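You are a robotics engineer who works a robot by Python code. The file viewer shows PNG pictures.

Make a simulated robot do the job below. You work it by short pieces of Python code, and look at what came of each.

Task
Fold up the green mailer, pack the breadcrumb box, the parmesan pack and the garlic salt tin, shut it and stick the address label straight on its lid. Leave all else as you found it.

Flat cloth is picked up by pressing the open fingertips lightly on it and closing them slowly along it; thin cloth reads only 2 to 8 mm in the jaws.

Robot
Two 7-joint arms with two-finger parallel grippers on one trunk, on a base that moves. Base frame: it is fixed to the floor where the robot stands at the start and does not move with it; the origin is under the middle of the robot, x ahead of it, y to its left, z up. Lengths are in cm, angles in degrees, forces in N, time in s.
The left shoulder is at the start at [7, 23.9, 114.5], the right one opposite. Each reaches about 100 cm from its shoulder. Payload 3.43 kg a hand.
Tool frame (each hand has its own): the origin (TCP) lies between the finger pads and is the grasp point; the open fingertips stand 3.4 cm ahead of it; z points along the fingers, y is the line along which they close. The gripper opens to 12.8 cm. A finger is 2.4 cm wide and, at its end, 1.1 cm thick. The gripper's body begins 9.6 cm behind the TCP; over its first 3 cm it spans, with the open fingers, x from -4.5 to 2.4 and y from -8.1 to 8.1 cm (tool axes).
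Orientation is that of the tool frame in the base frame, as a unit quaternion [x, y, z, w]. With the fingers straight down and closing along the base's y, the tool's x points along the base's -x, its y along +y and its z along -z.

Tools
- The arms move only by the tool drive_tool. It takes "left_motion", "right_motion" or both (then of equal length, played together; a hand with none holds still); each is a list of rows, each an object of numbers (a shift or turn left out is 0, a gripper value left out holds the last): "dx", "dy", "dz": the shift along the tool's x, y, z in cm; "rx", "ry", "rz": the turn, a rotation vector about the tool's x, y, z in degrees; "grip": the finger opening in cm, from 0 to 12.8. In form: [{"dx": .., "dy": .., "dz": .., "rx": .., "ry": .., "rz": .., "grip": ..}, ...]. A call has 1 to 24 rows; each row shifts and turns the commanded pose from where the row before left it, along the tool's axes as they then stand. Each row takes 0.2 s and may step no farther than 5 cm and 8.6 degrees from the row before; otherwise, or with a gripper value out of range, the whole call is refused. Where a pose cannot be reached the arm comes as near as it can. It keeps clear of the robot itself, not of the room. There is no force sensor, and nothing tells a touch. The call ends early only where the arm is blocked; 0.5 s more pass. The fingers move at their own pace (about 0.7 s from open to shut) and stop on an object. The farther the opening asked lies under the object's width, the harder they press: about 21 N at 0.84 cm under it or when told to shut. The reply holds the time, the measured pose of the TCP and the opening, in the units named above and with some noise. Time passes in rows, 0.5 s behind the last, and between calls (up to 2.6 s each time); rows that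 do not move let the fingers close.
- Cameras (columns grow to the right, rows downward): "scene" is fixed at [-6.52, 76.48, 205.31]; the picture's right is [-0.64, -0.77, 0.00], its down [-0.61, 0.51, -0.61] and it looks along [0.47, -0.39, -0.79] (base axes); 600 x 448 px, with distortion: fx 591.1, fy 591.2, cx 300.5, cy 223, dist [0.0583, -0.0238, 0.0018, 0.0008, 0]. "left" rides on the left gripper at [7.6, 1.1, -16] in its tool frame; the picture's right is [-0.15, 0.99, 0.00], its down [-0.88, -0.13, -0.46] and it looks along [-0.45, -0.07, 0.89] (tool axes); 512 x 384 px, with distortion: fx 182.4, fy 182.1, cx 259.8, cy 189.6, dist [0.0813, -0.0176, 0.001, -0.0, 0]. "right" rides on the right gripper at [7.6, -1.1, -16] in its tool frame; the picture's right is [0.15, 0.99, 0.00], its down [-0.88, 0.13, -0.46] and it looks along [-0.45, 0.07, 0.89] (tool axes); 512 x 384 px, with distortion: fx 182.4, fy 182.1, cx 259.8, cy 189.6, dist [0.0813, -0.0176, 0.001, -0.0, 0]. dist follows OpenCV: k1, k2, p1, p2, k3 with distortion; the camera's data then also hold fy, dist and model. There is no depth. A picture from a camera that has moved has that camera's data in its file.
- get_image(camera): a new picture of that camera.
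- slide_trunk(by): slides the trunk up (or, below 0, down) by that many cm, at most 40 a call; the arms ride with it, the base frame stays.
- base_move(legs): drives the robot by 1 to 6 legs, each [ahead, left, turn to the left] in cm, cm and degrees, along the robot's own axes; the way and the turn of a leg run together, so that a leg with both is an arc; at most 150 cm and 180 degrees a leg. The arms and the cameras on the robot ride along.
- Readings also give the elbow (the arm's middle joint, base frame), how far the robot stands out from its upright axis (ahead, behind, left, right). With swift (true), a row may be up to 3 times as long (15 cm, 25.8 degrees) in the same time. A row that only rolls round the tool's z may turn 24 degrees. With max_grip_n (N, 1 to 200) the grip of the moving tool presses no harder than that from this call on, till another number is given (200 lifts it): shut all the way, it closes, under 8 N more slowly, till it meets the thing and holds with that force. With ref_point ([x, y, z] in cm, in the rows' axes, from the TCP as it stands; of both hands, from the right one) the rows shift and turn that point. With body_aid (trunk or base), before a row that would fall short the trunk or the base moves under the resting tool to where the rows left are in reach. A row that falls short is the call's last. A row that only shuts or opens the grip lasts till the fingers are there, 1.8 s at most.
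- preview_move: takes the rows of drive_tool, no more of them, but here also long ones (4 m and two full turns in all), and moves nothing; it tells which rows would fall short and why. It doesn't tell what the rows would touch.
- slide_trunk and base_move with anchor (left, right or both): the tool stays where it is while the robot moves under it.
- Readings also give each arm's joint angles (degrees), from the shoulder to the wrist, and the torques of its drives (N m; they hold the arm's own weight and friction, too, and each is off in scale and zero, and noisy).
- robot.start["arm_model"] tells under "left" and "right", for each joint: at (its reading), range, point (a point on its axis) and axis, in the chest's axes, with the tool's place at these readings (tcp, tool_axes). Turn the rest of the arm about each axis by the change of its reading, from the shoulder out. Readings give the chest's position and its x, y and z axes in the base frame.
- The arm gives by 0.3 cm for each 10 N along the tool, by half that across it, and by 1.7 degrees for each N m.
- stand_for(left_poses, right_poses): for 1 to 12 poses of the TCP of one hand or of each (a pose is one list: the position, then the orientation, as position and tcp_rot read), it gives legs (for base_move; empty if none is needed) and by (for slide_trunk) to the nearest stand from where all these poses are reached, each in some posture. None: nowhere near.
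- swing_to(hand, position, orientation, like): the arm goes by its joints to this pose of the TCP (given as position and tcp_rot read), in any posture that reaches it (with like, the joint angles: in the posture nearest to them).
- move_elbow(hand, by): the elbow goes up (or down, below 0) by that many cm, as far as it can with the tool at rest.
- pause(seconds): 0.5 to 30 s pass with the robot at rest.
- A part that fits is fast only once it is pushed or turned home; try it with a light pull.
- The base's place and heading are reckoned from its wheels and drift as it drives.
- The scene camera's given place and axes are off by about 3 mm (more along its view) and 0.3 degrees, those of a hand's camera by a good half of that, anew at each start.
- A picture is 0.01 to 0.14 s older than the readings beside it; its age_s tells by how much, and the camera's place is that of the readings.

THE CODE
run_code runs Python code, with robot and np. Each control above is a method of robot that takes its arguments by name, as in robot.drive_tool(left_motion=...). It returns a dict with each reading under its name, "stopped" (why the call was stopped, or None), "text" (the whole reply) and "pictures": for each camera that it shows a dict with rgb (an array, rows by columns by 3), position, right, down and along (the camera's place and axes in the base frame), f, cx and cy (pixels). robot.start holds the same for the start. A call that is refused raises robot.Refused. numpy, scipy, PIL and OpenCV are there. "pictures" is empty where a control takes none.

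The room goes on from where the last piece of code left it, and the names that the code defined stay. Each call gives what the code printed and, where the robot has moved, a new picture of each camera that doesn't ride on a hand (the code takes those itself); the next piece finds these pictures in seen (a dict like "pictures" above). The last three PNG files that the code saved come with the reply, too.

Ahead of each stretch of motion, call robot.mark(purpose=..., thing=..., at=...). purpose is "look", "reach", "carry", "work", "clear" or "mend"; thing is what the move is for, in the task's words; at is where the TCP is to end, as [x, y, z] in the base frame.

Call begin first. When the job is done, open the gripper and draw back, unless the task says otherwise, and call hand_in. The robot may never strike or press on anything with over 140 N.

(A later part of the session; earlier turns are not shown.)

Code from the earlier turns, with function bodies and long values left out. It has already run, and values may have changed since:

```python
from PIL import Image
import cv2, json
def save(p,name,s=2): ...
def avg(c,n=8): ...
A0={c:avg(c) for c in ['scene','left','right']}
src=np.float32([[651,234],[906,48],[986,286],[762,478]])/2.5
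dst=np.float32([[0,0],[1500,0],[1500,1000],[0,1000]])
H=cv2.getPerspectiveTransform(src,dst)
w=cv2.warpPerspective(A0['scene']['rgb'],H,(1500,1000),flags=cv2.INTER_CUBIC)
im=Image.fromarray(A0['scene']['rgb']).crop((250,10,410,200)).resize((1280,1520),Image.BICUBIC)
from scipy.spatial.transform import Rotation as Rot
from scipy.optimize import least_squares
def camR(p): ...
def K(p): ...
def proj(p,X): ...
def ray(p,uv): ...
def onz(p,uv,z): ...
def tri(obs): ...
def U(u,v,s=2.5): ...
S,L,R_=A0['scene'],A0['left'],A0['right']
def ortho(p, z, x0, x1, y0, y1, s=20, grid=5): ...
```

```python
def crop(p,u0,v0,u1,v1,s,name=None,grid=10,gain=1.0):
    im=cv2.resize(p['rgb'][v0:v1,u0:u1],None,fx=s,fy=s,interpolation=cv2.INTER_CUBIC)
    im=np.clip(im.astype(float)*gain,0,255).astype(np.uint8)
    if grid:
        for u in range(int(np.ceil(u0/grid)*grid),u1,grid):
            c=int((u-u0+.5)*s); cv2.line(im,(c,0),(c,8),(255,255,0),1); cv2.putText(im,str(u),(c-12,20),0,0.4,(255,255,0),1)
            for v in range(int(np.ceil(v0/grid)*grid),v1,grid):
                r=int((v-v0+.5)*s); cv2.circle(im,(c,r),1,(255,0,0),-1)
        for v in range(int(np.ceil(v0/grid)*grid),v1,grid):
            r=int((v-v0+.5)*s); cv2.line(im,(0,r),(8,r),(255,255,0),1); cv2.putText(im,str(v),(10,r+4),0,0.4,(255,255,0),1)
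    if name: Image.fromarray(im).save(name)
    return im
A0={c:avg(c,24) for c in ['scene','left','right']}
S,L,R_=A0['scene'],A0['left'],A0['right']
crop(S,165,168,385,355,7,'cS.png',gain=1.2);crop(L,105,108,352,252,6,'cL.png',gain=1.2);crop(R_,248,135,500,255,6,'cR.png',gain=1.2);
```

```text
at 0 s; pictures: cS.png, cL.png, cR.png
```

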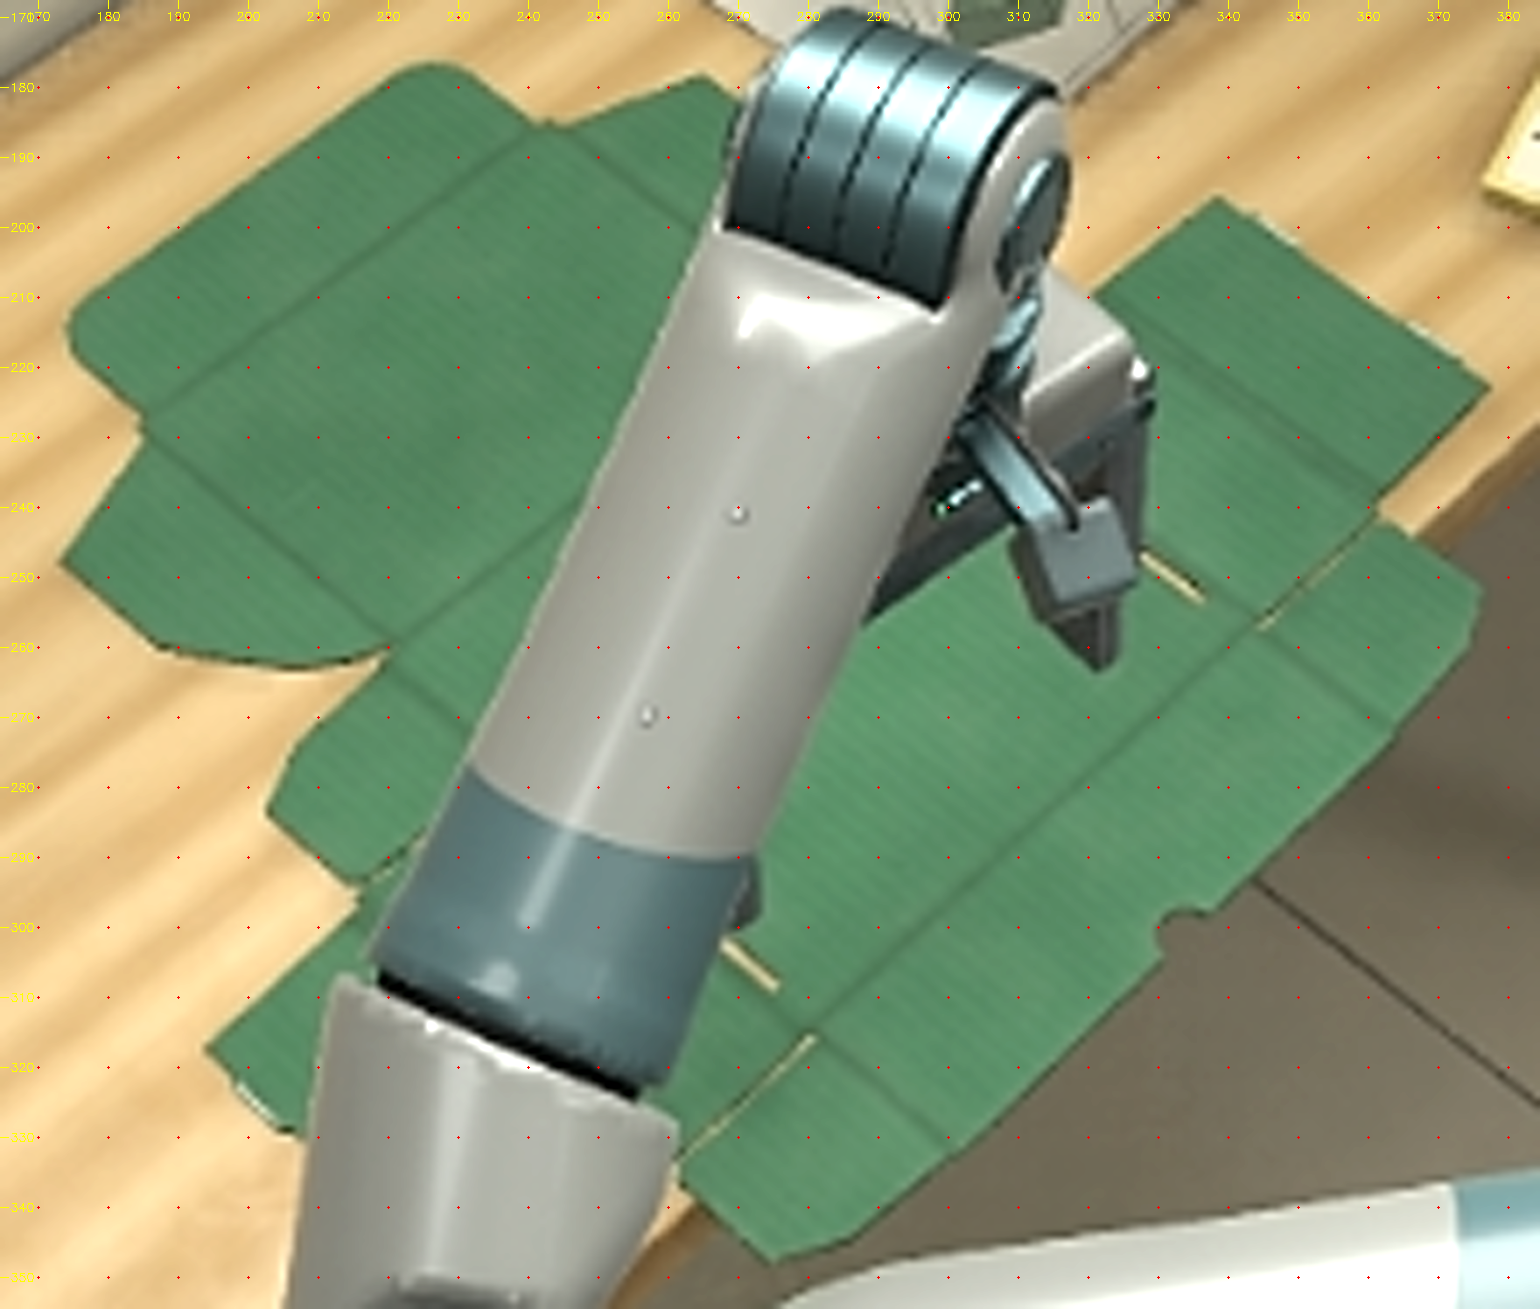

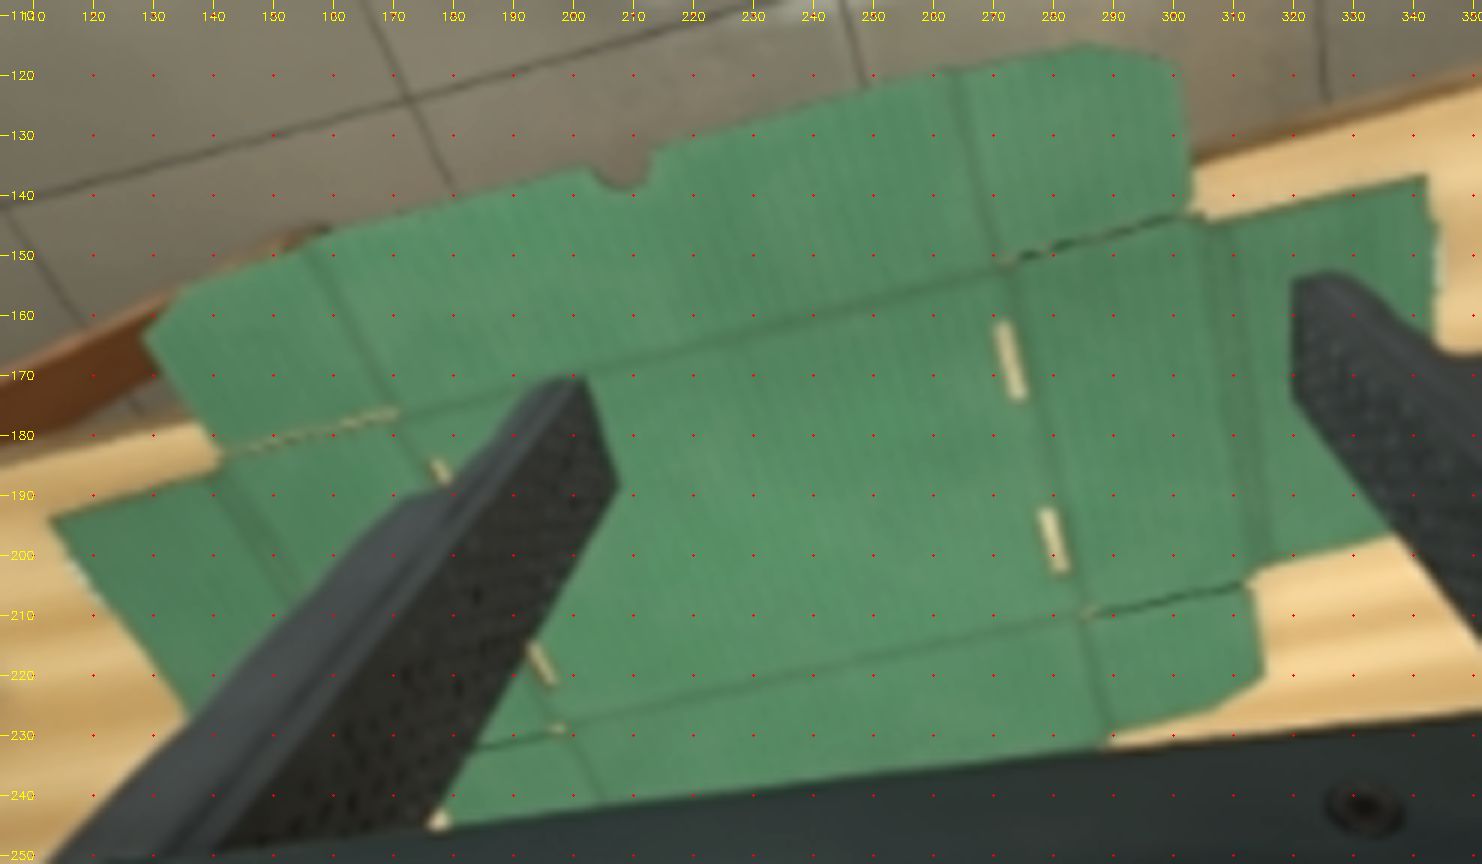

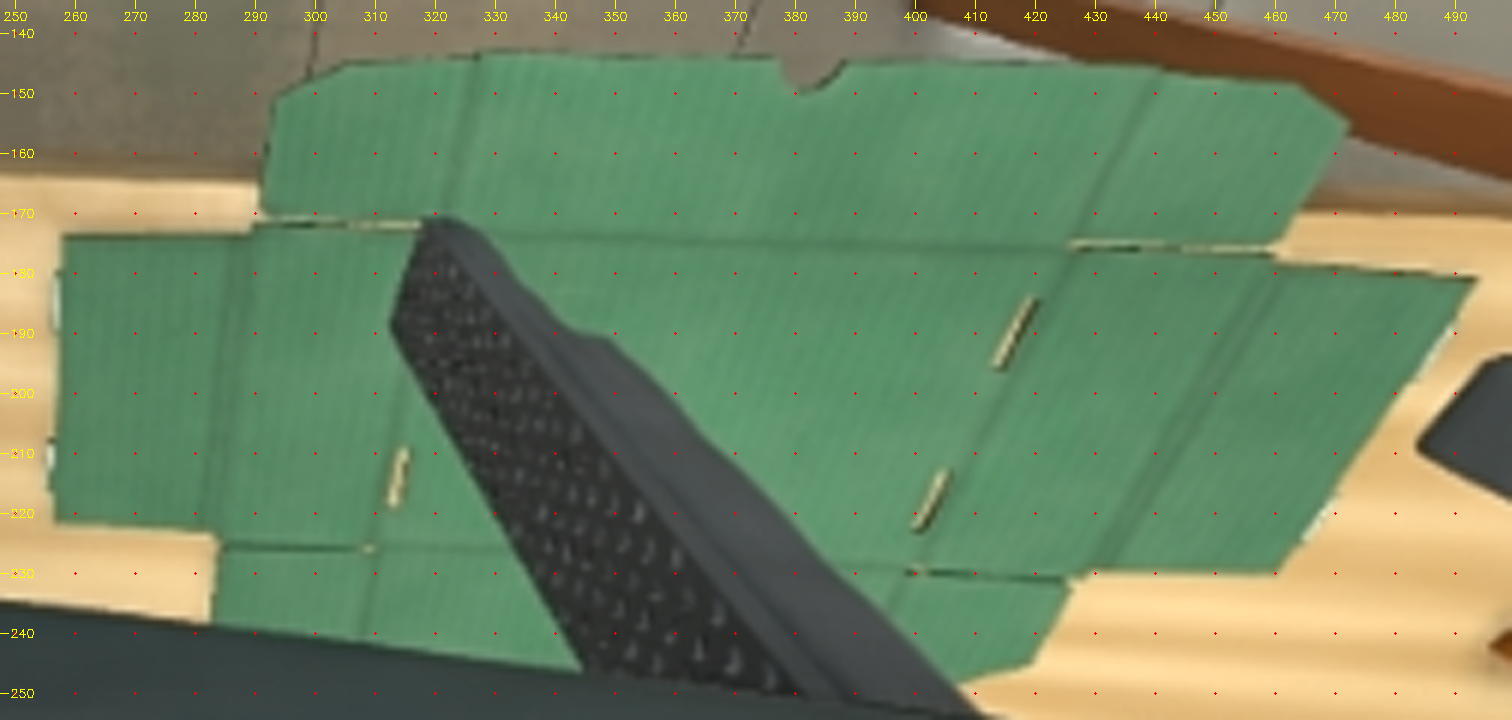

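```python
def C(u0,v0,s): return lambda X,Y: np.array([u0+(X+.5)/s-.5,v0+(Y+.5)/s-.5])
cS,cL,cR=C(165,168,7),C(105,108,6),C(248,135,6)
pts={
'innRf':{'S':cS(1492,387),'L':cL(46,518),'R':cR(62,235)},
'innRb':{'S':cS(1217,196),'R':cR(54,522)},
'innLf':{'L':cL(1427,174),'R':cR(1478,277)},
'innLb':{'S':cS(203,1049),'R':cR(1276,573)},
'notchR':{'S':cS(1215,912),'L':cL(589,165),'R':cR(779,58)},
'notchL':{'S':cS(1163,961),'L':cL(652,150),'R':cR(846,61)},
'earFLc':{'S':cS(775,1262),'L':cL(1179,63),'R':cR(1351,122)},
'earFRc':{'S':cS(1482,588),'L':cL(141,338),'R':cR(275,97)},
'earFRd':{'S':cS(1470,645),'L':cL(180,290),'R':cR(346,63)},
'earFLd':{'S':cS(845,1240),'L':cL(1087,42),'R':cR(1298,84)},
'earBLc':{'S':cS(264,812),'L':cL(1266,676),'R':cR(1032,664)},
'flFL':{'S':cS(815,1037),'L':cL(1001,264),'R':cR(1070,245)},
'flFR':{'S':cS(1258,628),'L':cL(398,413)},
'flBL':{'L':cL(1088,613),'R':cR(917,571)},
'flBR':{'L':cL(558,729),'R':cR(368,549)},
'slLf0':{'S':cS(778,989),'L':cL(1003,321),'R':cR(1034,297)},
'slLf1':{'L':cL(1020,402),'R':cR(997,369)},
'slLb0':{'L':cL(1046,508),'R':cR(945,470)},
'slLb1':{'L':cL(1062,573),'R':cR(918,532)},
'slRb0':{'L':cL(532,643),'R':cR(404,449)},
'slRb1':{'L':cL(552,686),'R':cR(393,506)},
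'slRf0':{'S':cS(1203,601),'L':cL(436,459)},
'fwL':{'S':cS(955,1152),'L':cL(952,66),'R':cR(1160,67)},
'fwR':{'S':cS(1399,730),'L':cL(300,245),'R':cR(480,54)},
}
cams={'S':S,'L':L,'R':R_}
def adj(p,d):
    q=dict(p); Rm=Rot.from_rotvec(np.radians(d[3:6])).as_matrix()
    q['position']=p['position']+d[:3]
    for k in ['right','down','along']: q[k]=Rm@p[k]
    return q
names=list(pts)
X0=np.array([tri([(cams[c],uv) for c,uv in pts[n].items()])[0] for n in names])
flat=[i for i,n in enumerate(names) if n[:2] in('fl','sl')]
def res(x):
    r=[]; cs={c:adj(cams[c],x[6*i:6*i+6]) for i,c in enumerate('SLR')}
    X=x[19:].reshape(-1,3)
    for i,n in enumerate(names):
        for c,uv in pts[n].items(): r+=list((proj(cs[c],X[i])-uv)/0.35)
    for i,(sp,sr) in enumerate([(0.3,0.3),(0.17,0.2),(0.17,0.2)]): r+=list(x[6*i:6*i+3]/sp)+list(x[6*i+3:6*i+6]/sr)
    r+=list((X[flat,2]-x[18])/0.02)
    return np.array(r)
sol=least_squares(res,np.r_[np.zeros(18),81.8,X0.ravel()])
x=sol.x; print(x[:18].reshape(3,6),x[18],np.sqrt(np.mean(sol.fun**2)))
X=x[19:].reshape(-1,3); PX=dict(zip(names,X))
ctr=(PX['flFL']+PX['flFR']+PX['flBL']+PX['flBR'])/4
vv=(PX['flFL']-PX['flFR'])+(PX['flBL']-PX['flBR'])+(PX['earFLc']-PX['earFRc'])+(PX['innLf']-PX['innRf']); th=np.arctan2(-vv[0],vv[1]); print(ctr,np.degrees(th))
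Rz=Rot.from_euler('z',th).as_matrix()
for n in names: print(n,PX[n],Rz.T@(PX[n]-ctr))
dS=x[:6].copy(); dLc=x[6:12].copy(); dRc=x[12:18].copy()
Sc=adj(S,dS)
for n,uv in {'tuckL':cS(66,325),'tuckR':cS(432,62),'lidFL':cS(142,425),'lidFR':cS(548,122),'dustLa':cS(58,563),'dustLb':cS(158,650),'lidBL':cS(392,648),'dustRa':cS(703,75),'tuckE1':cS(110,277),'tuckE2':cS(370,90),'tuckS1':cS(105,382),'tuckS2':cS(505,95)}.items():
    print(n,Rz.T@(onz(Sc,uv,x[18])-ctr))
```

```text
[[-0.13  0.03  0.06 -0.15  0.11 -0.22]
 [ 0.   -0.12 -0.04  0.01  0.   -0.  ]
 [ 0.04  0.11  0.02  0.01  0.02  0.04]] 82.26354581849715 0.7063772766375541
[56.25 25.64 82.26] 6.272349240714723
innRf [52.26 -0.61 82.33] [ -6.83 -25.65   0.06]
innRb [65.79  0.96 82.36] [  6.79 -25.57   0.1 ]
innLf [46.69 50.41 82.29] [-6.8  25.67  0.03]
innLb [60.22 51.92 82.27] [ 6.82 25.69  0.01]
notchR [42.26 22.91 82.41] [-14.2   -1.19   0.14]
notchL [42.08 25.22 82.26] [-14.13   1.13  -0.01]
earFLc [41.93 42.37 82.4 ] [-12.41  18.2    0.13]
earFRc [45.92  6.19 82.46] [-12.4  -18.21   0.2 ]
earFRd [44.4   8.33 82.56] [-13.66 -15.91   0.3 ]
earFLd [40.95 39.84 82.36] [-13.66  15.79   0.1 ]
earBLc [66.57 45.1  82.32] [12.39 18.22  0.05]
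flFL [47.48 36.12 82.26] [-7.57 11.38 -0.  ]
flFR [49.92 13.54 82.26] [ -7.61 -11.34  -0.  ]
flBL [62.49 38.01 82.27] [ 7.56 11.62  0.  ]
flBR [65.1  14.88 82.26] [  7.62 -11.66  -0.  ]
slLf0 [49.6  35.96 82.27] [-5.48 10.99  0.  ]
slLf1 [52.76 36.27 82.26] [-2.31 10.95  0.  ]
slLb0 [57.43 36.73 82.26] [ 2.38 10.9  -0.  ]
slLb1 [60.49 37.11 82.26] [ 5.47 10.94  0.  ]
slRb0 [60.23 15.15 82.26] [  2.81 -10.86  -0.  ]
slRb1 [62.77 15.33 82.26] [  5.36 -10.96   0.  ]
slRf0 [51.98 14.23 82.26] [ -5.49 -10.87   0.  ]
fwL [41.01 35.32 82.33] [-14.09  11.29   0.06]
fwR [43.47 12.82 82.53] [-14.11 -11.34   0.27]
tuckL [34.23  9.25 -0.  ]
tuckR [34.16 -9.3  -0.  ]
lidFL [28.48 10.34 -0.  ]
lidFR [ 28.49 -10.31  -0.  ]
dustLa [25.83 16.46 -0.  ]
dustLb [20.28 16.42 -0.  ]
lidBL [14.29 10.64 -0.  ]
dustRa [ 25.84 -16.27  -0.  ]
tuckE1 [34.85  6.61 -0.  ]
tuckE2 [34.83 -6.6  -0.  ]
tuckS1 [31.05  9.99 -0.  ]
tuckS2 [ 30.76 -10.11  -0.  ]
at 0 s; pictures: none, as the robot has not moved
```

```python
# finger profile: rectify hand camera on the plane x_tool=+1.2
camT={'left':dict(position=np.array([7.6,1.1,-16.]))}
r0=robot.start
def poseof(r,h): return np.array(r[h+'_position'],float),Rot.from_quat(r[h+'_tcp_rot'])
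p0,q0=poseof(r0,'left')
print(q0.inv().apply(L['position']-p0))
s=50
zs=np.arange(5,-11,-1/s); ys=np.arange(-11,11,1/s)
Y,Z=np.meshgrid(ys,zs)
W=p0+q0.apply(np.stack([np.full_like(Y,1.2),Y,Z],-1).reshape(-1,3))
uv=proj(L,W).reshape(*Y.shape,2).astype(np.float32)
im=cv2.remap(L['rgb'],uv[...,0],uv[...,1],cv2.INTER_CUBIC); im=(255*(im/255.)**0.6).astype(np.uint8)
for z in range(-10,5):
    cv2.putText(im,str(z),(0,int((5-z)*s)),0,0.5,(255,255,0))
    for y in range(-10,11): cv2.circle(im,(int((y+11)*s),int((5-z)*s)),1,(255,0,0),-1)
for y in range(-10,11): cv2.putText(im,str(y),(int((y+11)*s)-5,14),0,0.5,(255,255,0))
Image.fromarray(im).save('fing.png')
B0=np.array([56.25,25.64,82.26]); TH0=6.27; RB0=Rot.from_euler('z',TH0,degrees=True)
def orthoB(p,w,u0,u1,v0,v1,s=20,grid=5,org=None,Rb=None,gain=1.0):
    org=B0 if org is None else org; Rb=RB0 if Rb is None else Rb
    q=dict(p); q['position']=Rb.inv().apply(p['position']-org)
    for k in ['right','down','along']: q[k]=Rb.inv().apply(p[k])
    im=ortho(q,w,u0,u1,v0,v1,s,grid)
    return np.clip(im*float(gain),0,255).astype(np.uint8)
Image.fromarray(orthoB(Sc,-0.25,-20,50,-75,65,s=11)).save('oS.png')
crop(S,370,80,490,215,9,'cS.png',gain=1.3);
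```

```text
[  7.59   0.95 -16.24]
at 0 s; pictures: fing.png, oS.png, cS.png
```

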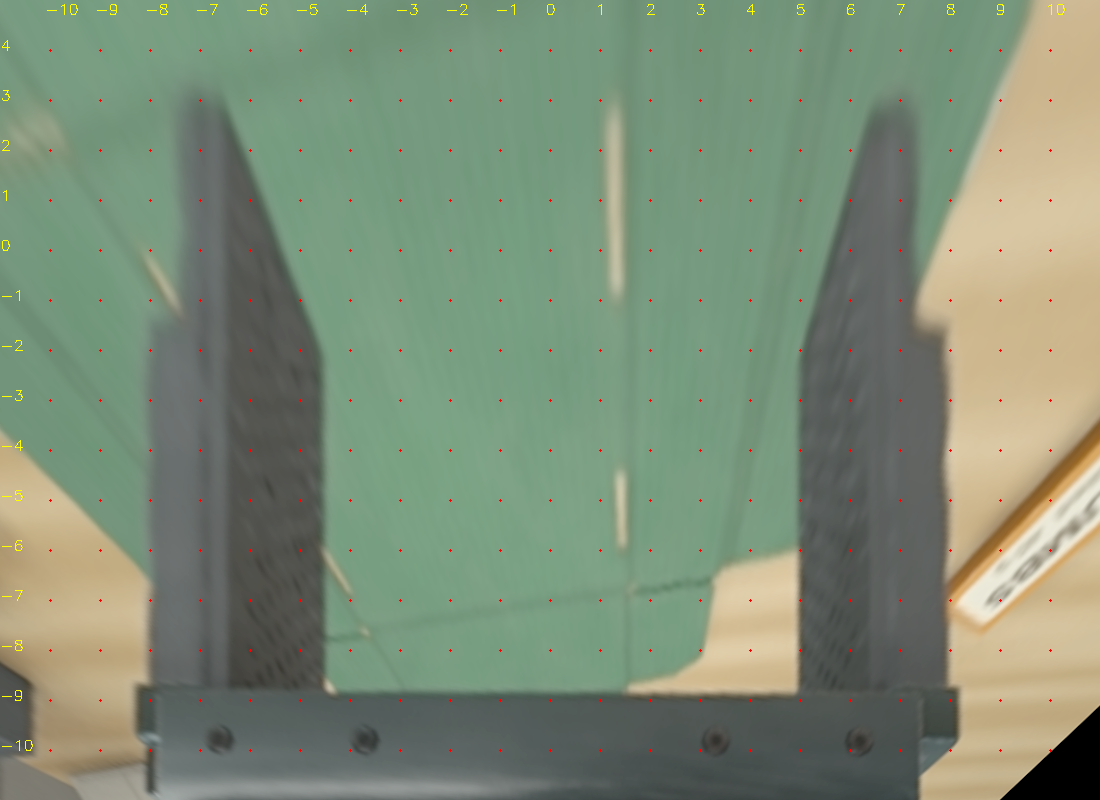

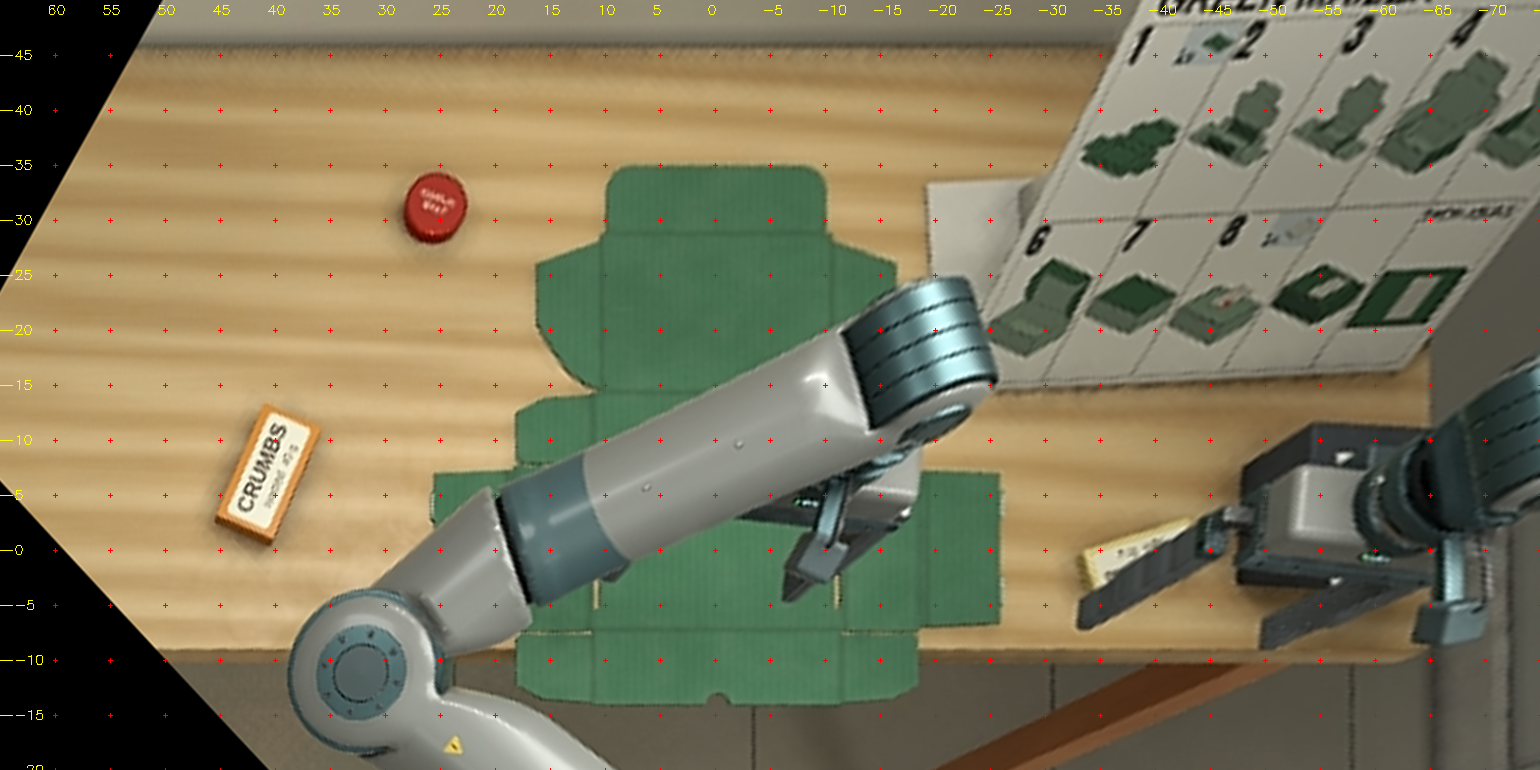

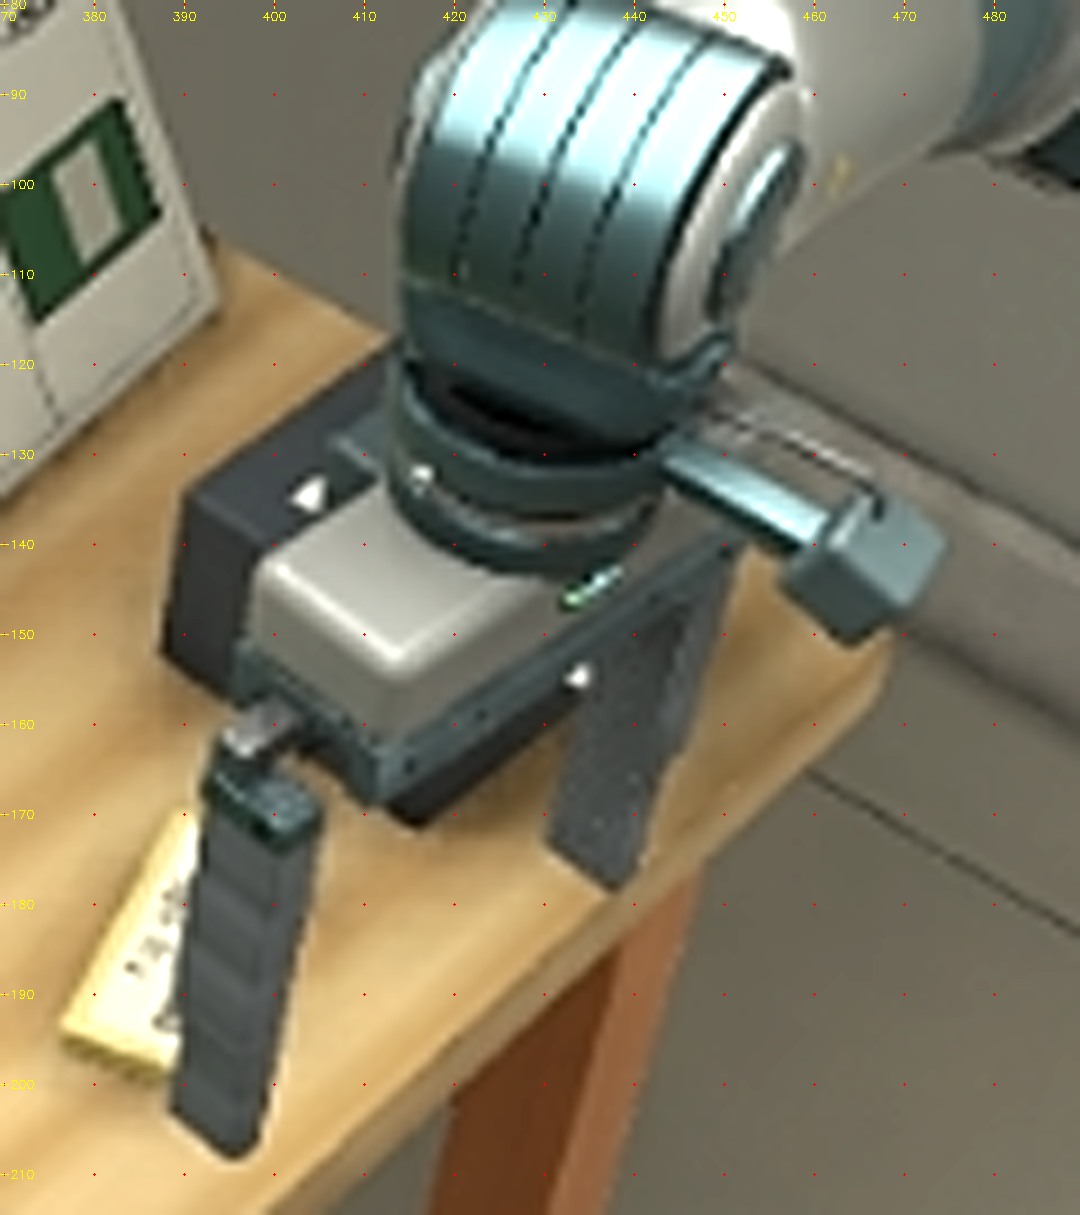

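```python
AM=robot.start['arm_model']
def fk(h,q,full=False):
    m=AM[h]; Rm=np.eye(3); t=np.zeros(3); pts_=[]
    for i in range(7):
        a=np.array(m['axis'][i]); a=a/np.linalg.norm(a); p=np.array(m['point'][i])
        pts_.append(Rm@p+t)
        Ri=Rot.from_rotvec(a*np.radians(q[i]-m['at'][i])).as_matrix()
        t=t+Rm@(p-Ri@p); Rm=Rm@Ri
    tcp=Rm@np.array(m['tcp'])+t; ax=Rm@np.array(m['tool_axes']).T
    return (tcp,ax,pts_) if full else (tcp,ax)
def ik(h,pc,Rc,q0,w=0.002):
    lo,hi=np.array(AM[h]['range']).T
    q0=np.clip(q0,lo+1e-3,hi-1e-3)
    def f(q):
        t,a=fk(h,q); return np.r_[t-pc,np.degrees(Rot.from_matrix(a@Rc.T).as_rotvec())*0.3,w*(q-q0)]
    s=least_squares(f,q0,bounds=(lo,hi),max_nfev=60)
    return s.x,np.linalg.norm(s.fun[:6])
def nrm(v): v=np.array(v,float); return v/np.linalg.norm(v)
def ori(z,x=None,y=None):
    z=nrm(z)
    if x is not None: x=np.array(x,float); x=nrm(x-z*(x@z)); y=np.cross(z,x)
    else: y=np.array(y,float); y=nrm(y-z*(y@z)); x=np.cross(y,z)
    return Rot.from_matrix(np.stack([x,y,z],1))
def sd(a): return np.sin(np.radians(a))
def cd(a): return np.cos(np.radians(a))
def RU(a): return Rot.from_euler('x',a,degrees=True)
def RV(a): return Rot.from_euler('y',a,degrees=True)
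def RW(a): return Rot.from_euler('z',a,degrees=True)
DOWN=ori([0,0,-1],x=[-1,0,0])
def iktest(h,poses,chest,q0=None):
    q=np.array(AM[h]['at']) if q0 is None else np.array(q0)
    for p,Rt in poses:
        q,e=ik(h,np.array(p)-chest,Rt.as_matrix(),q)
        print(h,np.array(p),'err %.2f'%e,q.round(0),'elbow',(fk(h,q,True)[2][3]+chest).round(0))
    return q
chest=np.array([-57,0,32.2])
# fork fold of the front wall, right hand, camera to the right
ps=[]
for a in [90,60,30,10,10,30,60,90,115]:
    d=np.array([-cd(a),0,sd(a)]); ps.append((np.array([-7.55,-5,0])+d*6.5,ori(-d,x=[0,-1,0])))
iktest('right',ps,chest)
iktest('left',[([2,10,3],RU(-35)*DOWN),([2,10,3],RU(-35)*RW(90)*DOWN),([16,16,2],ori([0.3,-0.8,-0.5],x=[0,0,1])),([4,10,14],ori([0.3,-0.8,-0.5],x=[0,0,1]))],chest);
```

```text
right [-7.55 -5.    6.5 ] err 1.35 [ 100.   22. -106.  118.  -90.   76. -172.] elbow [-10. -37.  39.]
right [-10.8   -5.     5.63] err 0.00 [  96.   18. -110.  138. -124.   90. -145.] elbow [ -9. -34.  36.]
right [-13.18  -5.     3.25] err 0.29 [  97.   -9. -139.  144. -146.  115. -106.] elbow [ -9. -15.  35.]
right [-13.95  -5.     1.13] err 4.25 [  99.  -23. -147.  139. -137.  115.  -90.] elbow [-12.  -6.  36.]
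right [-13.95  -5.     1.13] err 4.25 [  99.  -23. -147.  139. -137.  115.  -90.] elbow [-12.  -6.  36.]
right [-13.18  -5.     3.25] err 0.29 [ 104.  -18. -145.  144. -142.  107.  -94.] elbow [-11.  -9.  40.]
right [-10.8   -5.     5.63] err 0.00 [ 119.    4. -133.  138. -125.   64. -127.] elbow [-12. -25.  51.]
right [-7.55 -5.    6.5 ] err 1.35 [ 100.   22. -107.  118.  -90.   75. -172.] elbow [-10. -37.  39.]
right [-4.8  -5.    5.89] err 5.70 [  68.   17.  -65.   99.  -87.  115. -172.] elbow [-11. -34.  18.]
left [ 2 10  3] err 0.00 [ 56.  38. -56. 103.  87. -77.  54.] elbow [-20.  48.  14.]
left [ 2 10  3] err 0.00 [ 55.  37. -54. 103.  86. -79. 144.] elbow [-20.  48.  14.]
left [16 16  2] err 0.00 [ 46.  35. -39.  80.  96. -60. 127.] elbow [-23.  47.   9.]
left [ 4 10 14] err 0.00 [ 46.  41. -37. 114.  84. -62. 161.] elbow [-25.  51.  11.]
at 0 s; pictures: none, as the robot has not moved
```

```python
chest=np.array([-57,0,32.2])
def forkpose(a,yaw=40,r=6.0,v=-4,u0=0):
    R0=ori([cd(yaw),sd(yaw),0],x=[-sd(yaw),cd(yaw),0])
    Ra=RV(a); return np.array([u0-7.55,v,0])+Ra.apply([-r,0,0]),Ra*R0
iktest('right',[([-14,-16,18],DOWN)]+[forkpose(a) for a in [90,60,30,0,0,30,60,90,115]]+[forkpose(80,u0=-6),([-5,0,3],RV(-35)*DOWN)],chest)
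iktest('left',[([-10,25,20],DOWN),([0,9,3],RU(-30)*RW(90)*DOWN),([10,14,2],ori([0,-0.9,-0.45],x=[0,0,1])),([7,13,7],ori([0,-0.9,-0.45],x=[0,0,1])),([0,12,9],ori([0,-0.9,-0.45],x=[0,0,1])),([-13,24,-2],ori([0.63,-0.63,-0.45],x=[0,0,1]))],chest);
print(B0+RB0.apply(chest), robot.start['robot x, y, heading'])
```

```text
right [-14 -16  18] err 0.00 [ 81.  36. -61. 131. -80. 113. -85.] elbow [-14. -47.  28.]
right [-7.55 -4.    6.  ] err 0.00 [  49.   35.  -49.  121. -100.   80.  -19.] elbow [-21. -46.  10.]
right [-10.55  -4.     5.2 ] err 0.00 [  38.   38.  -50.  140. -133.   74.  -22.] elbow [-27. -48.   6.]
right [-12.75  -4.     3.  ] err 0.64 [   7.   32.  -39.  144. -164.   57.  -52.] elbow [-43. -45.  -5.]
right [-13.55  -4.     0.  ] err 0.00 [ -15.   23.  -29.  133. -164.   18.  -93.] elbow [-58. -39.  -7.]
right [-13.55  -4.     0.  ] err 0.00 [ -15.   23.  -29.  133. -164.   18.  -93.] elbow [-58. -39.  -7.]
right [-12.75  -4.     3.  ] err 0.64 [  -2.   19.  -25.  144. -155.   64.  -72.] elbow [-49. -37.  -9.]
right [-10.55  -4.     5.2 ] err 0.00 [  19.   15.  -22.  140. -135.   99.  -46.] elbow [-34. -34.  -6.]
right [-7.55 -4.    6.  ] err 0.00 [  32.   10.  -18.  121. -114.  114.  -29.] elbow [-25. -31.  -2.]
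right [-5.01 -4.    5.44] err 0.00 [ 39.  12. -21. 101. -98. 115. -19.] elbow [-21. -32.   2.]
right [-14.59  -4.     5.91] err 0.00 [  26.   17.  -24.  139. -118.  107.  -25.] elbow [-29. -35.  -4.]
right [-5  0  3] err 0.00 [  63.   15.  -80.  126. -147.  113.  -87.] elbow [-13. -32.  13.]
left [-10  25  20] err 0.00 [  81.   48.  -58.  125.  100. -114.   77.] elbow [-20.  54.  29.]
left [0 9 3] err 0.00 [ 55.  36. -54. 107.  82. -84. 150.] elbow [-19.  47.  13.]
left [10 14  2] err 0.00 [ 44.  31. -33.  76. 104. -79. 111.] elbow [-22.  44.   7.]
left [ 7 13  7] err 0.00 [ 44.  34. -33.  87. 105. -77. 120.] elbow [-23.  46.   8.]
left [ 0 12  9] err 0.00 [ 38.  39. -31. 104. 104. -73. 130.] elbow [-27.  50.   7.]
left [-13  24  -2] err 0.00 [-17.  28.  12. 136.  66. -62. 148.] elbow [-59.  44.  -5.]
[ -0.41  19.41 114.46] [-0.23, -0.15, 0.3]
at 0 s; pictures: none, as the robot has not moved
```

```python
goal=B0+RB0.apply([-61,0,0])
d=RW(-0.3-3.0).apply([goal[0]+0.23,goal[1]+0.15,0])
print(d)
robot.mark(purpose='reach',thing='green mailer',at=[40,22,105])
r=robot.base_move(legs=[[float(d[0]),float(d[1]),5.97]])
print(r['text']); last=r
A1={c:avg(c,16) for c in ['scene','left','right']}
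for n,p in [('oL',A1['left']),('oR',A1['right'])]:
    Image.fromarray(orthoB(p,0,-17,17,-30,30,s=25,gain=1.2)).save(n+'.png')
Image.fromarray(orthoB(adj(A1['scene'],dS),0,-17,40,-30,30,s=20,gain=1.2)).save('oS.png')
```

```text
[-3.05 19.34  0.  ]
time_s: 2.4
left_position: [36.49, 58.61, 104.03]
left_tcp_rot: [-0.055, 0.998, -0.001, 0.0]
left_grip_width: 12.78
left_joint angles: [80.3, 62.4, -52.9, 127.2, 104.3, -115.2, 66.6]
left_joint torques: [11.31, 3.2, 11.45, -0.68, 0.09, 0.06, 0.19]
left_elbow: [18.22, 82.95, 112.79]
right_position: [40.1, 23.06, 105.44]
right_tcp_rot: [-0.055, 0.999, 0.0, -0.001]
right_grip_width: 12.8
right_joint angles: [89.2, 14.5, -63.8, 118.3, -77.8, 113.1, -73.9]
right_joint torques: [25.16, -0.82, 8.25, -2.28, 0.17, -0.21, -0.44]
right_elbow: [48.77, -6.62, 115.31]
trunk travel left (down, up): [-62.5, 31.5]
robot x, y, heading: [-4.06, 19.24, 6.5]
stands out: [56.5, 29.9, 69.0, 39.5]
chest position: [-3.51, 19.71, 114.48]
chest axes: [[0.994, 0.1095, -0.0039], [-0.1095, 0.994, -0.001], [0.0038, 0.0014, 1.0]]
at 2 s; pictures: scene, oL.png, oR.png, oS.png
```

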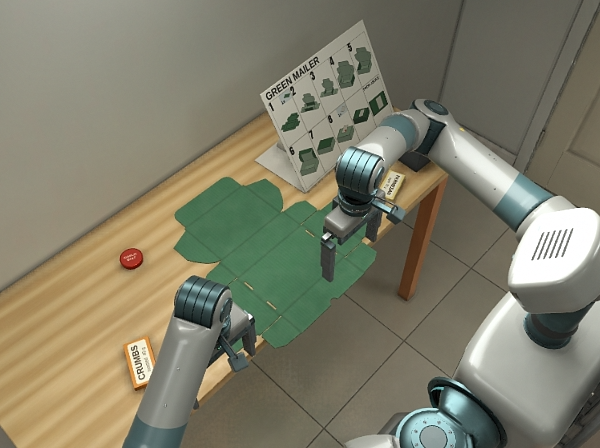

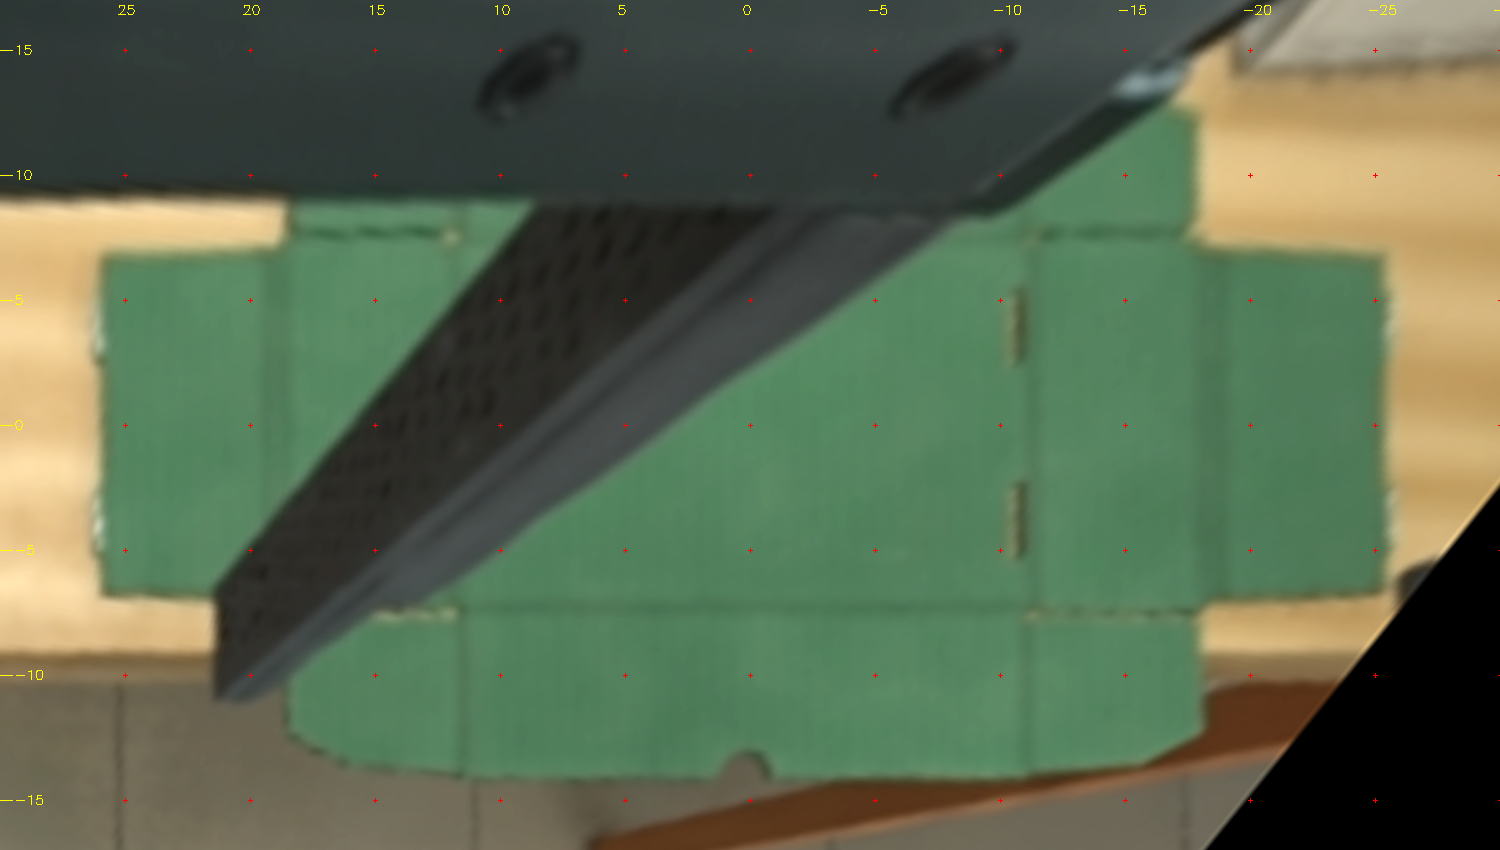

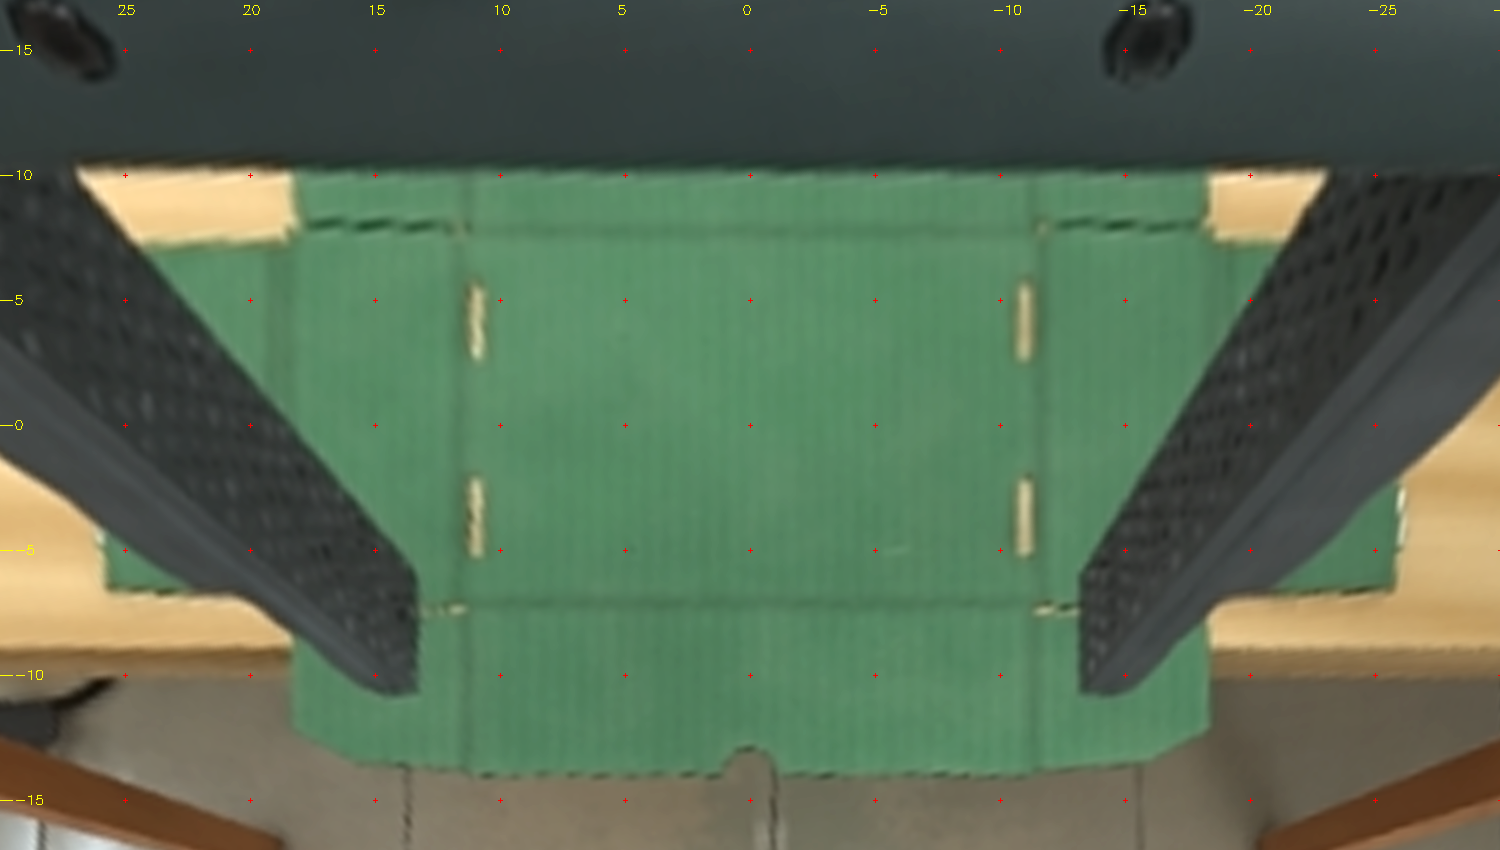

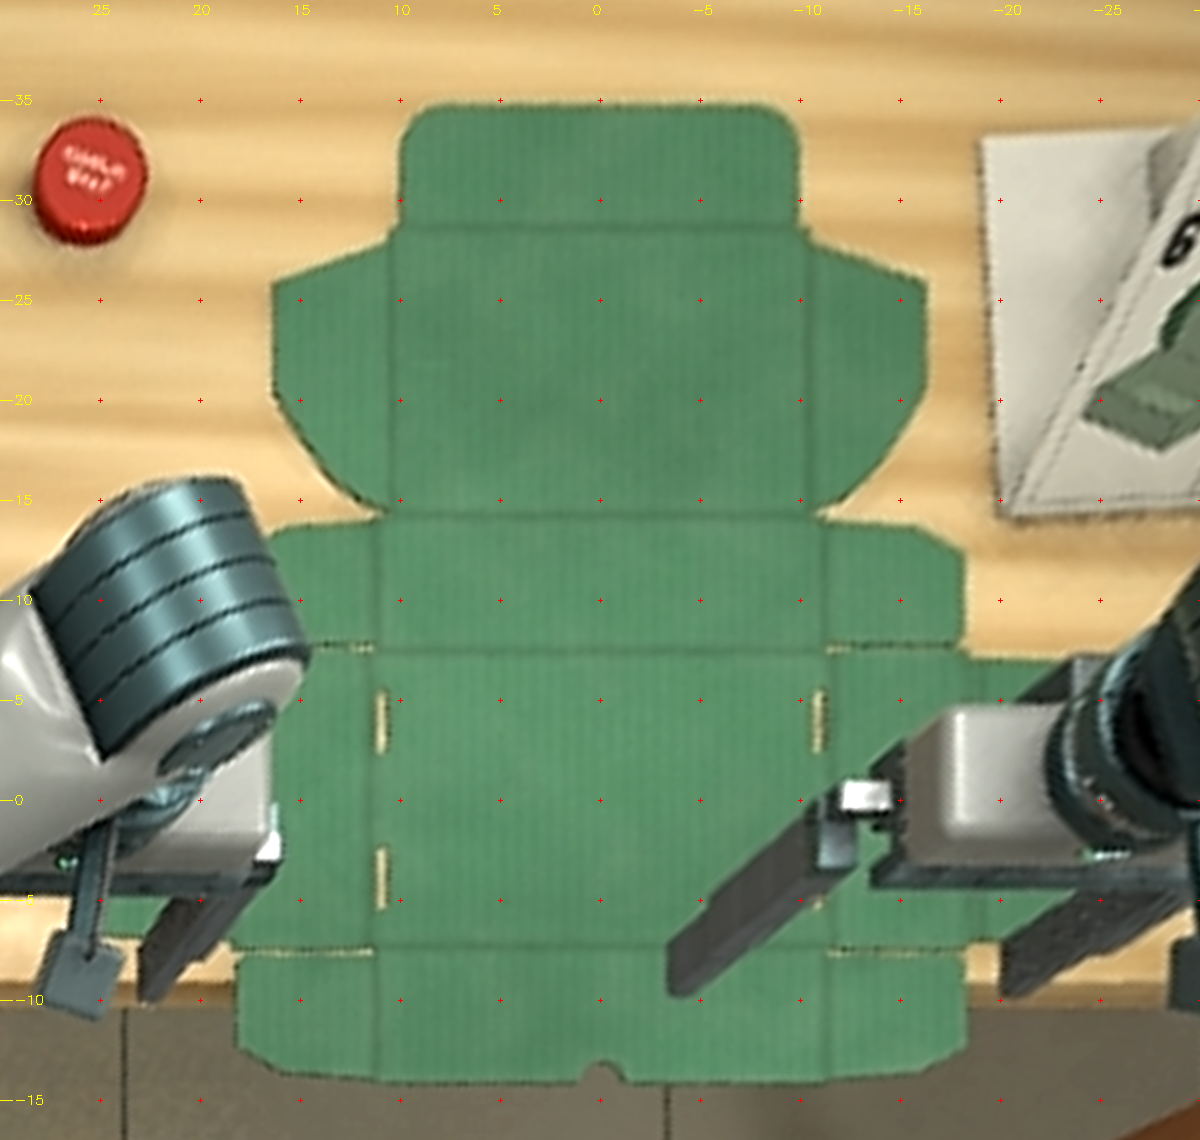

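```python
from scipy.spatial.transform import Slerp
B0=np.array([56.25,25.64,82.26])+RB0.apply([0.1,0.1,0])
dS2=dS.copy(); dS2[:3]+=RB0.apply([0.1,0.1,0])
def toT(p): return RB0.inv().apply(np.array(p,float)-B0)
def toW(p): return [round(float(a),1) for a in B0+RB0.apply(np.array(p,float))]
def meas(r,h): return toT(r[h+'_position']),RB0.inv()*Rot.from_quat(r[h+'_tcp_rot'])
def camTf(p,scene=False):
    if scene: p=adj(p,dS2)
    q=dict(p); q['position']=toT(p['position'])
    for k in ['right','down','along']: q[k]=RB0.inv().apply(p[k])
    return q
def shot(c,n=6): return camTf(avg(c,n),c=='scene')
cmd={h:(*meas(last,h),12.8) for h in ['left','right']}
def path(h,keys,v=4.0,w=8.0,start=None):
    p0,R0,g0=cmd[h] if start is None else start
    out=[]
    for k in keys:
        p1,R1,g1=np.array(k[0],float),k[1],(g0 if k[2] is None else k[2]); vv=k[3] if len(k)>3 else v
        dr=np.degrees((R0.inv()*R1).as_rotvec())
        n=max(1,int(np.ceil(max(np.linalg.norm(p1-p0)/vv,np.linalg.norm(dr)/w)-1e-6)))
        if len(k)>4: n=max(n,k[4])
        for i in range(1,n+1):
            t=i/n; out.append((p0+(p1-p0)*t,R0*Rot.from_rotvec(np.radians(dr*t)),g0+(g1-g0)*t))
        p0,R0,g0=p1,R1,g1
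    return out
def curve(h,ps,R1,g1,n=None,v=4.0,w=8.0,f0=0.0,f1=1.0,start=None):
    """Bezier through control points ps (last = goal); turn and grip are spread over the part f0..f1 of the way"""
    from math import comb
    p0,R0,g0=cmd[h] if start is None else start
    g1=g0 if g1 is None else g1
    Pc=np.array([p0]+[np.array(p,float) for p in ps]); m=len(Pc)-1
    t=np.linspace(0,1,400); Bz=sum(comb(m,i)*((1-t)**(m-i)*t**i)[:,None]*Pc[i] for i in range(m+1))
    s=np.r_[0,np.cumsum(np.linalg.norm(np.diff(Bz,axis=0),axis=1))]
    dr=np.degrees((R0.inv()*R1).as_rotvec())
    n0=max(1,int(np.ceil(max(s[-1]/v,np.linalg.norm(dr)/w/(f1-f0)))))
    n=max(n or 0,n0); out=[]
    for i in range(1,n+1):
        f=i/n; p=np.array([np.interp(f*s[-1],s,Bz[:,j]) for j in range(3)]); e=float(np.clip((f-f0)/(f1-f0),0,1))
        out.append((p,R0*Rot.from_rotvec(np.radians(dr*e)),g0+(g1-g0)*e))
    return out
def rows(h,ps,start=None):
    p0,R0,g0=cmd[h] if start is None else start; out=[]
    for p,Rr,g in ps:
        d=R0.inv().apply(p-p0); rv=np.degrees((R0.inv()*Rr).as_rotvec())
        row=dict(dx=d[0],dy=d[1],dz=d[2],rx=rv[0],ry=rv[1],rz=rv[2])
        if abs(g-g0)>1e-6: row['grip']=min(12.8,max(0,g))
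        out.append({k:round(float(a),4) for k,a in row.items()}); p0,R0,g0=p,Rr,g
    return out
def report(r):
    if r['stopped']: print('STOPPED',r['stopped'])
    for h in ['left','right']:
        p,Rr=meas(r,h)
        print(h,'at',p,'err',p-cmd[h][0],'rot',np.degrees((Rr*cmd[h][1].inv()).as_rotvec()).round(1),'g',r[h+'_grip_width'],'q',r[h+'_joint angles'],'tq',r[h+'_joint torques'])
def pad(left,right):
    n=max(len(left or []),len(right or []))
    f=lambda x: None if not x else list(x)+[x[-1]]*(n-len(x))
    return f(left),f(right),n
def preview(left=None,right=None):
    left,right,n=pad(left,right); idx=np.unique(np.linspace(0,n-1,min(n,24)).round().astype(int)); kw={}
    if left: kw['left_motion']=rows('left',[left[i] for i in idx])
    if right: kw['right_motion']=rows('right',[right[i] for i in idx])
    t=robot.preview_move(**kw)['text']; print(n,'rows;',t); return t
def play(left=None,right=None,quiet=False,**kw):
    global last
    left,right,n=pad(left,right)
    k=int(np.ceil(n/24)); b=np.linspace(0,n,k+1).round().astype(int)
    for i in range(k):
        a=dict(kw)
        if left: a['left_motion']=rows('left',left[b[i]:b[i+1]])
        if right: a['right_motion']=rows('right',right[b[i]:b[i+1]])
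        r=robot.drive_tool(**a); last=r
        if left: cmd['left']=left[b[i+1]-1]
        if right: cmd['right']=right[b[i+1]-1]
        if r['stopped']: print(r['text']); break
    if not quiet or r['stopped']: report(r)
    return r
def tips(Rr,g):
    return Rr.apply(np.array([[x,s*(g/2+t),3.4] for x in(-1.2,1.2) for s in(-1,1) for t in(0,1.1)]))
def press(u,v,Rr,g,w=0.0):
    T=tips(Rr,g); lo=T[T[:,2]<T[:,2].min()+0.02].mean(0)
    return np.array([u,v,w])-lo
def mark(purpose,thing,p): robot.mark(purpose=purpose,thing=thing,at=toW(p))
UF=-7.4
RF0=ori([cd(40),sd(40),0],x=[-sd(40),cd(40),0])
def fork(a,g=4.5,v=-5.0,u0=0.0):
    b=30+max(a,0)*75/115
    dirb=np.array([cd(b),0,-sd(b)]); nb=np.array([sd(b),0,cd(b)])
    Hh=np.array([u0+UF,v,0])+0.25*np.array([-sd(a),0,-cd(a)]); da=np.array([-cd(a),0,sd(a)])
    tip=Hh+6.7*da+2.5*dirb if b>=a else Hh+4.2*da
    return tip-3.38*dirb+g/2*nb,RV(b)*RF0,g
RHL=RU(-30)*RW(90)*DOWN
pH=press(0.5,8,RHL,5,-0.35)
Lp=curve('left',[(-2,18,14),pH+[0,1,3]],RHL,5,f1=0.95); Lp+=path('left',[(pH+[0,0,0.8],RHL,5,2.5),(pH,RHL,5,0.5)],start=Lp[-1])
f0=fork(-8)
Rp=curve('right',[(-23,-8,12),f0[0]+[-5,-1,0]],f0[1],4.5,n=13); Rp+=path('right',[(f0[0],f0[1],4.5,1.8)],start=Rp[-1])
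print(pH,f0[0],len(Lp),len(Rp))
preview(Lp,Rp+[fork(a) for a in range(0,111,10)]);
```

```text
[0.5  8.66 3.19] [-13.64  -5.     1.21] 16 16
28 rows; right hand would fall short: row 5, 6, 7, 8, 9, 10, 11, 12, 13, 14, 15, 16 (row 5: joint 4 at its end (1 is at the shoulder); short by 1.9 cm and 7.0 degrees; another posture of the arm reaches the last pose; with body_aid the robot looks for a place from which the rows are in reach)
at 2 s; pictures: scene
```

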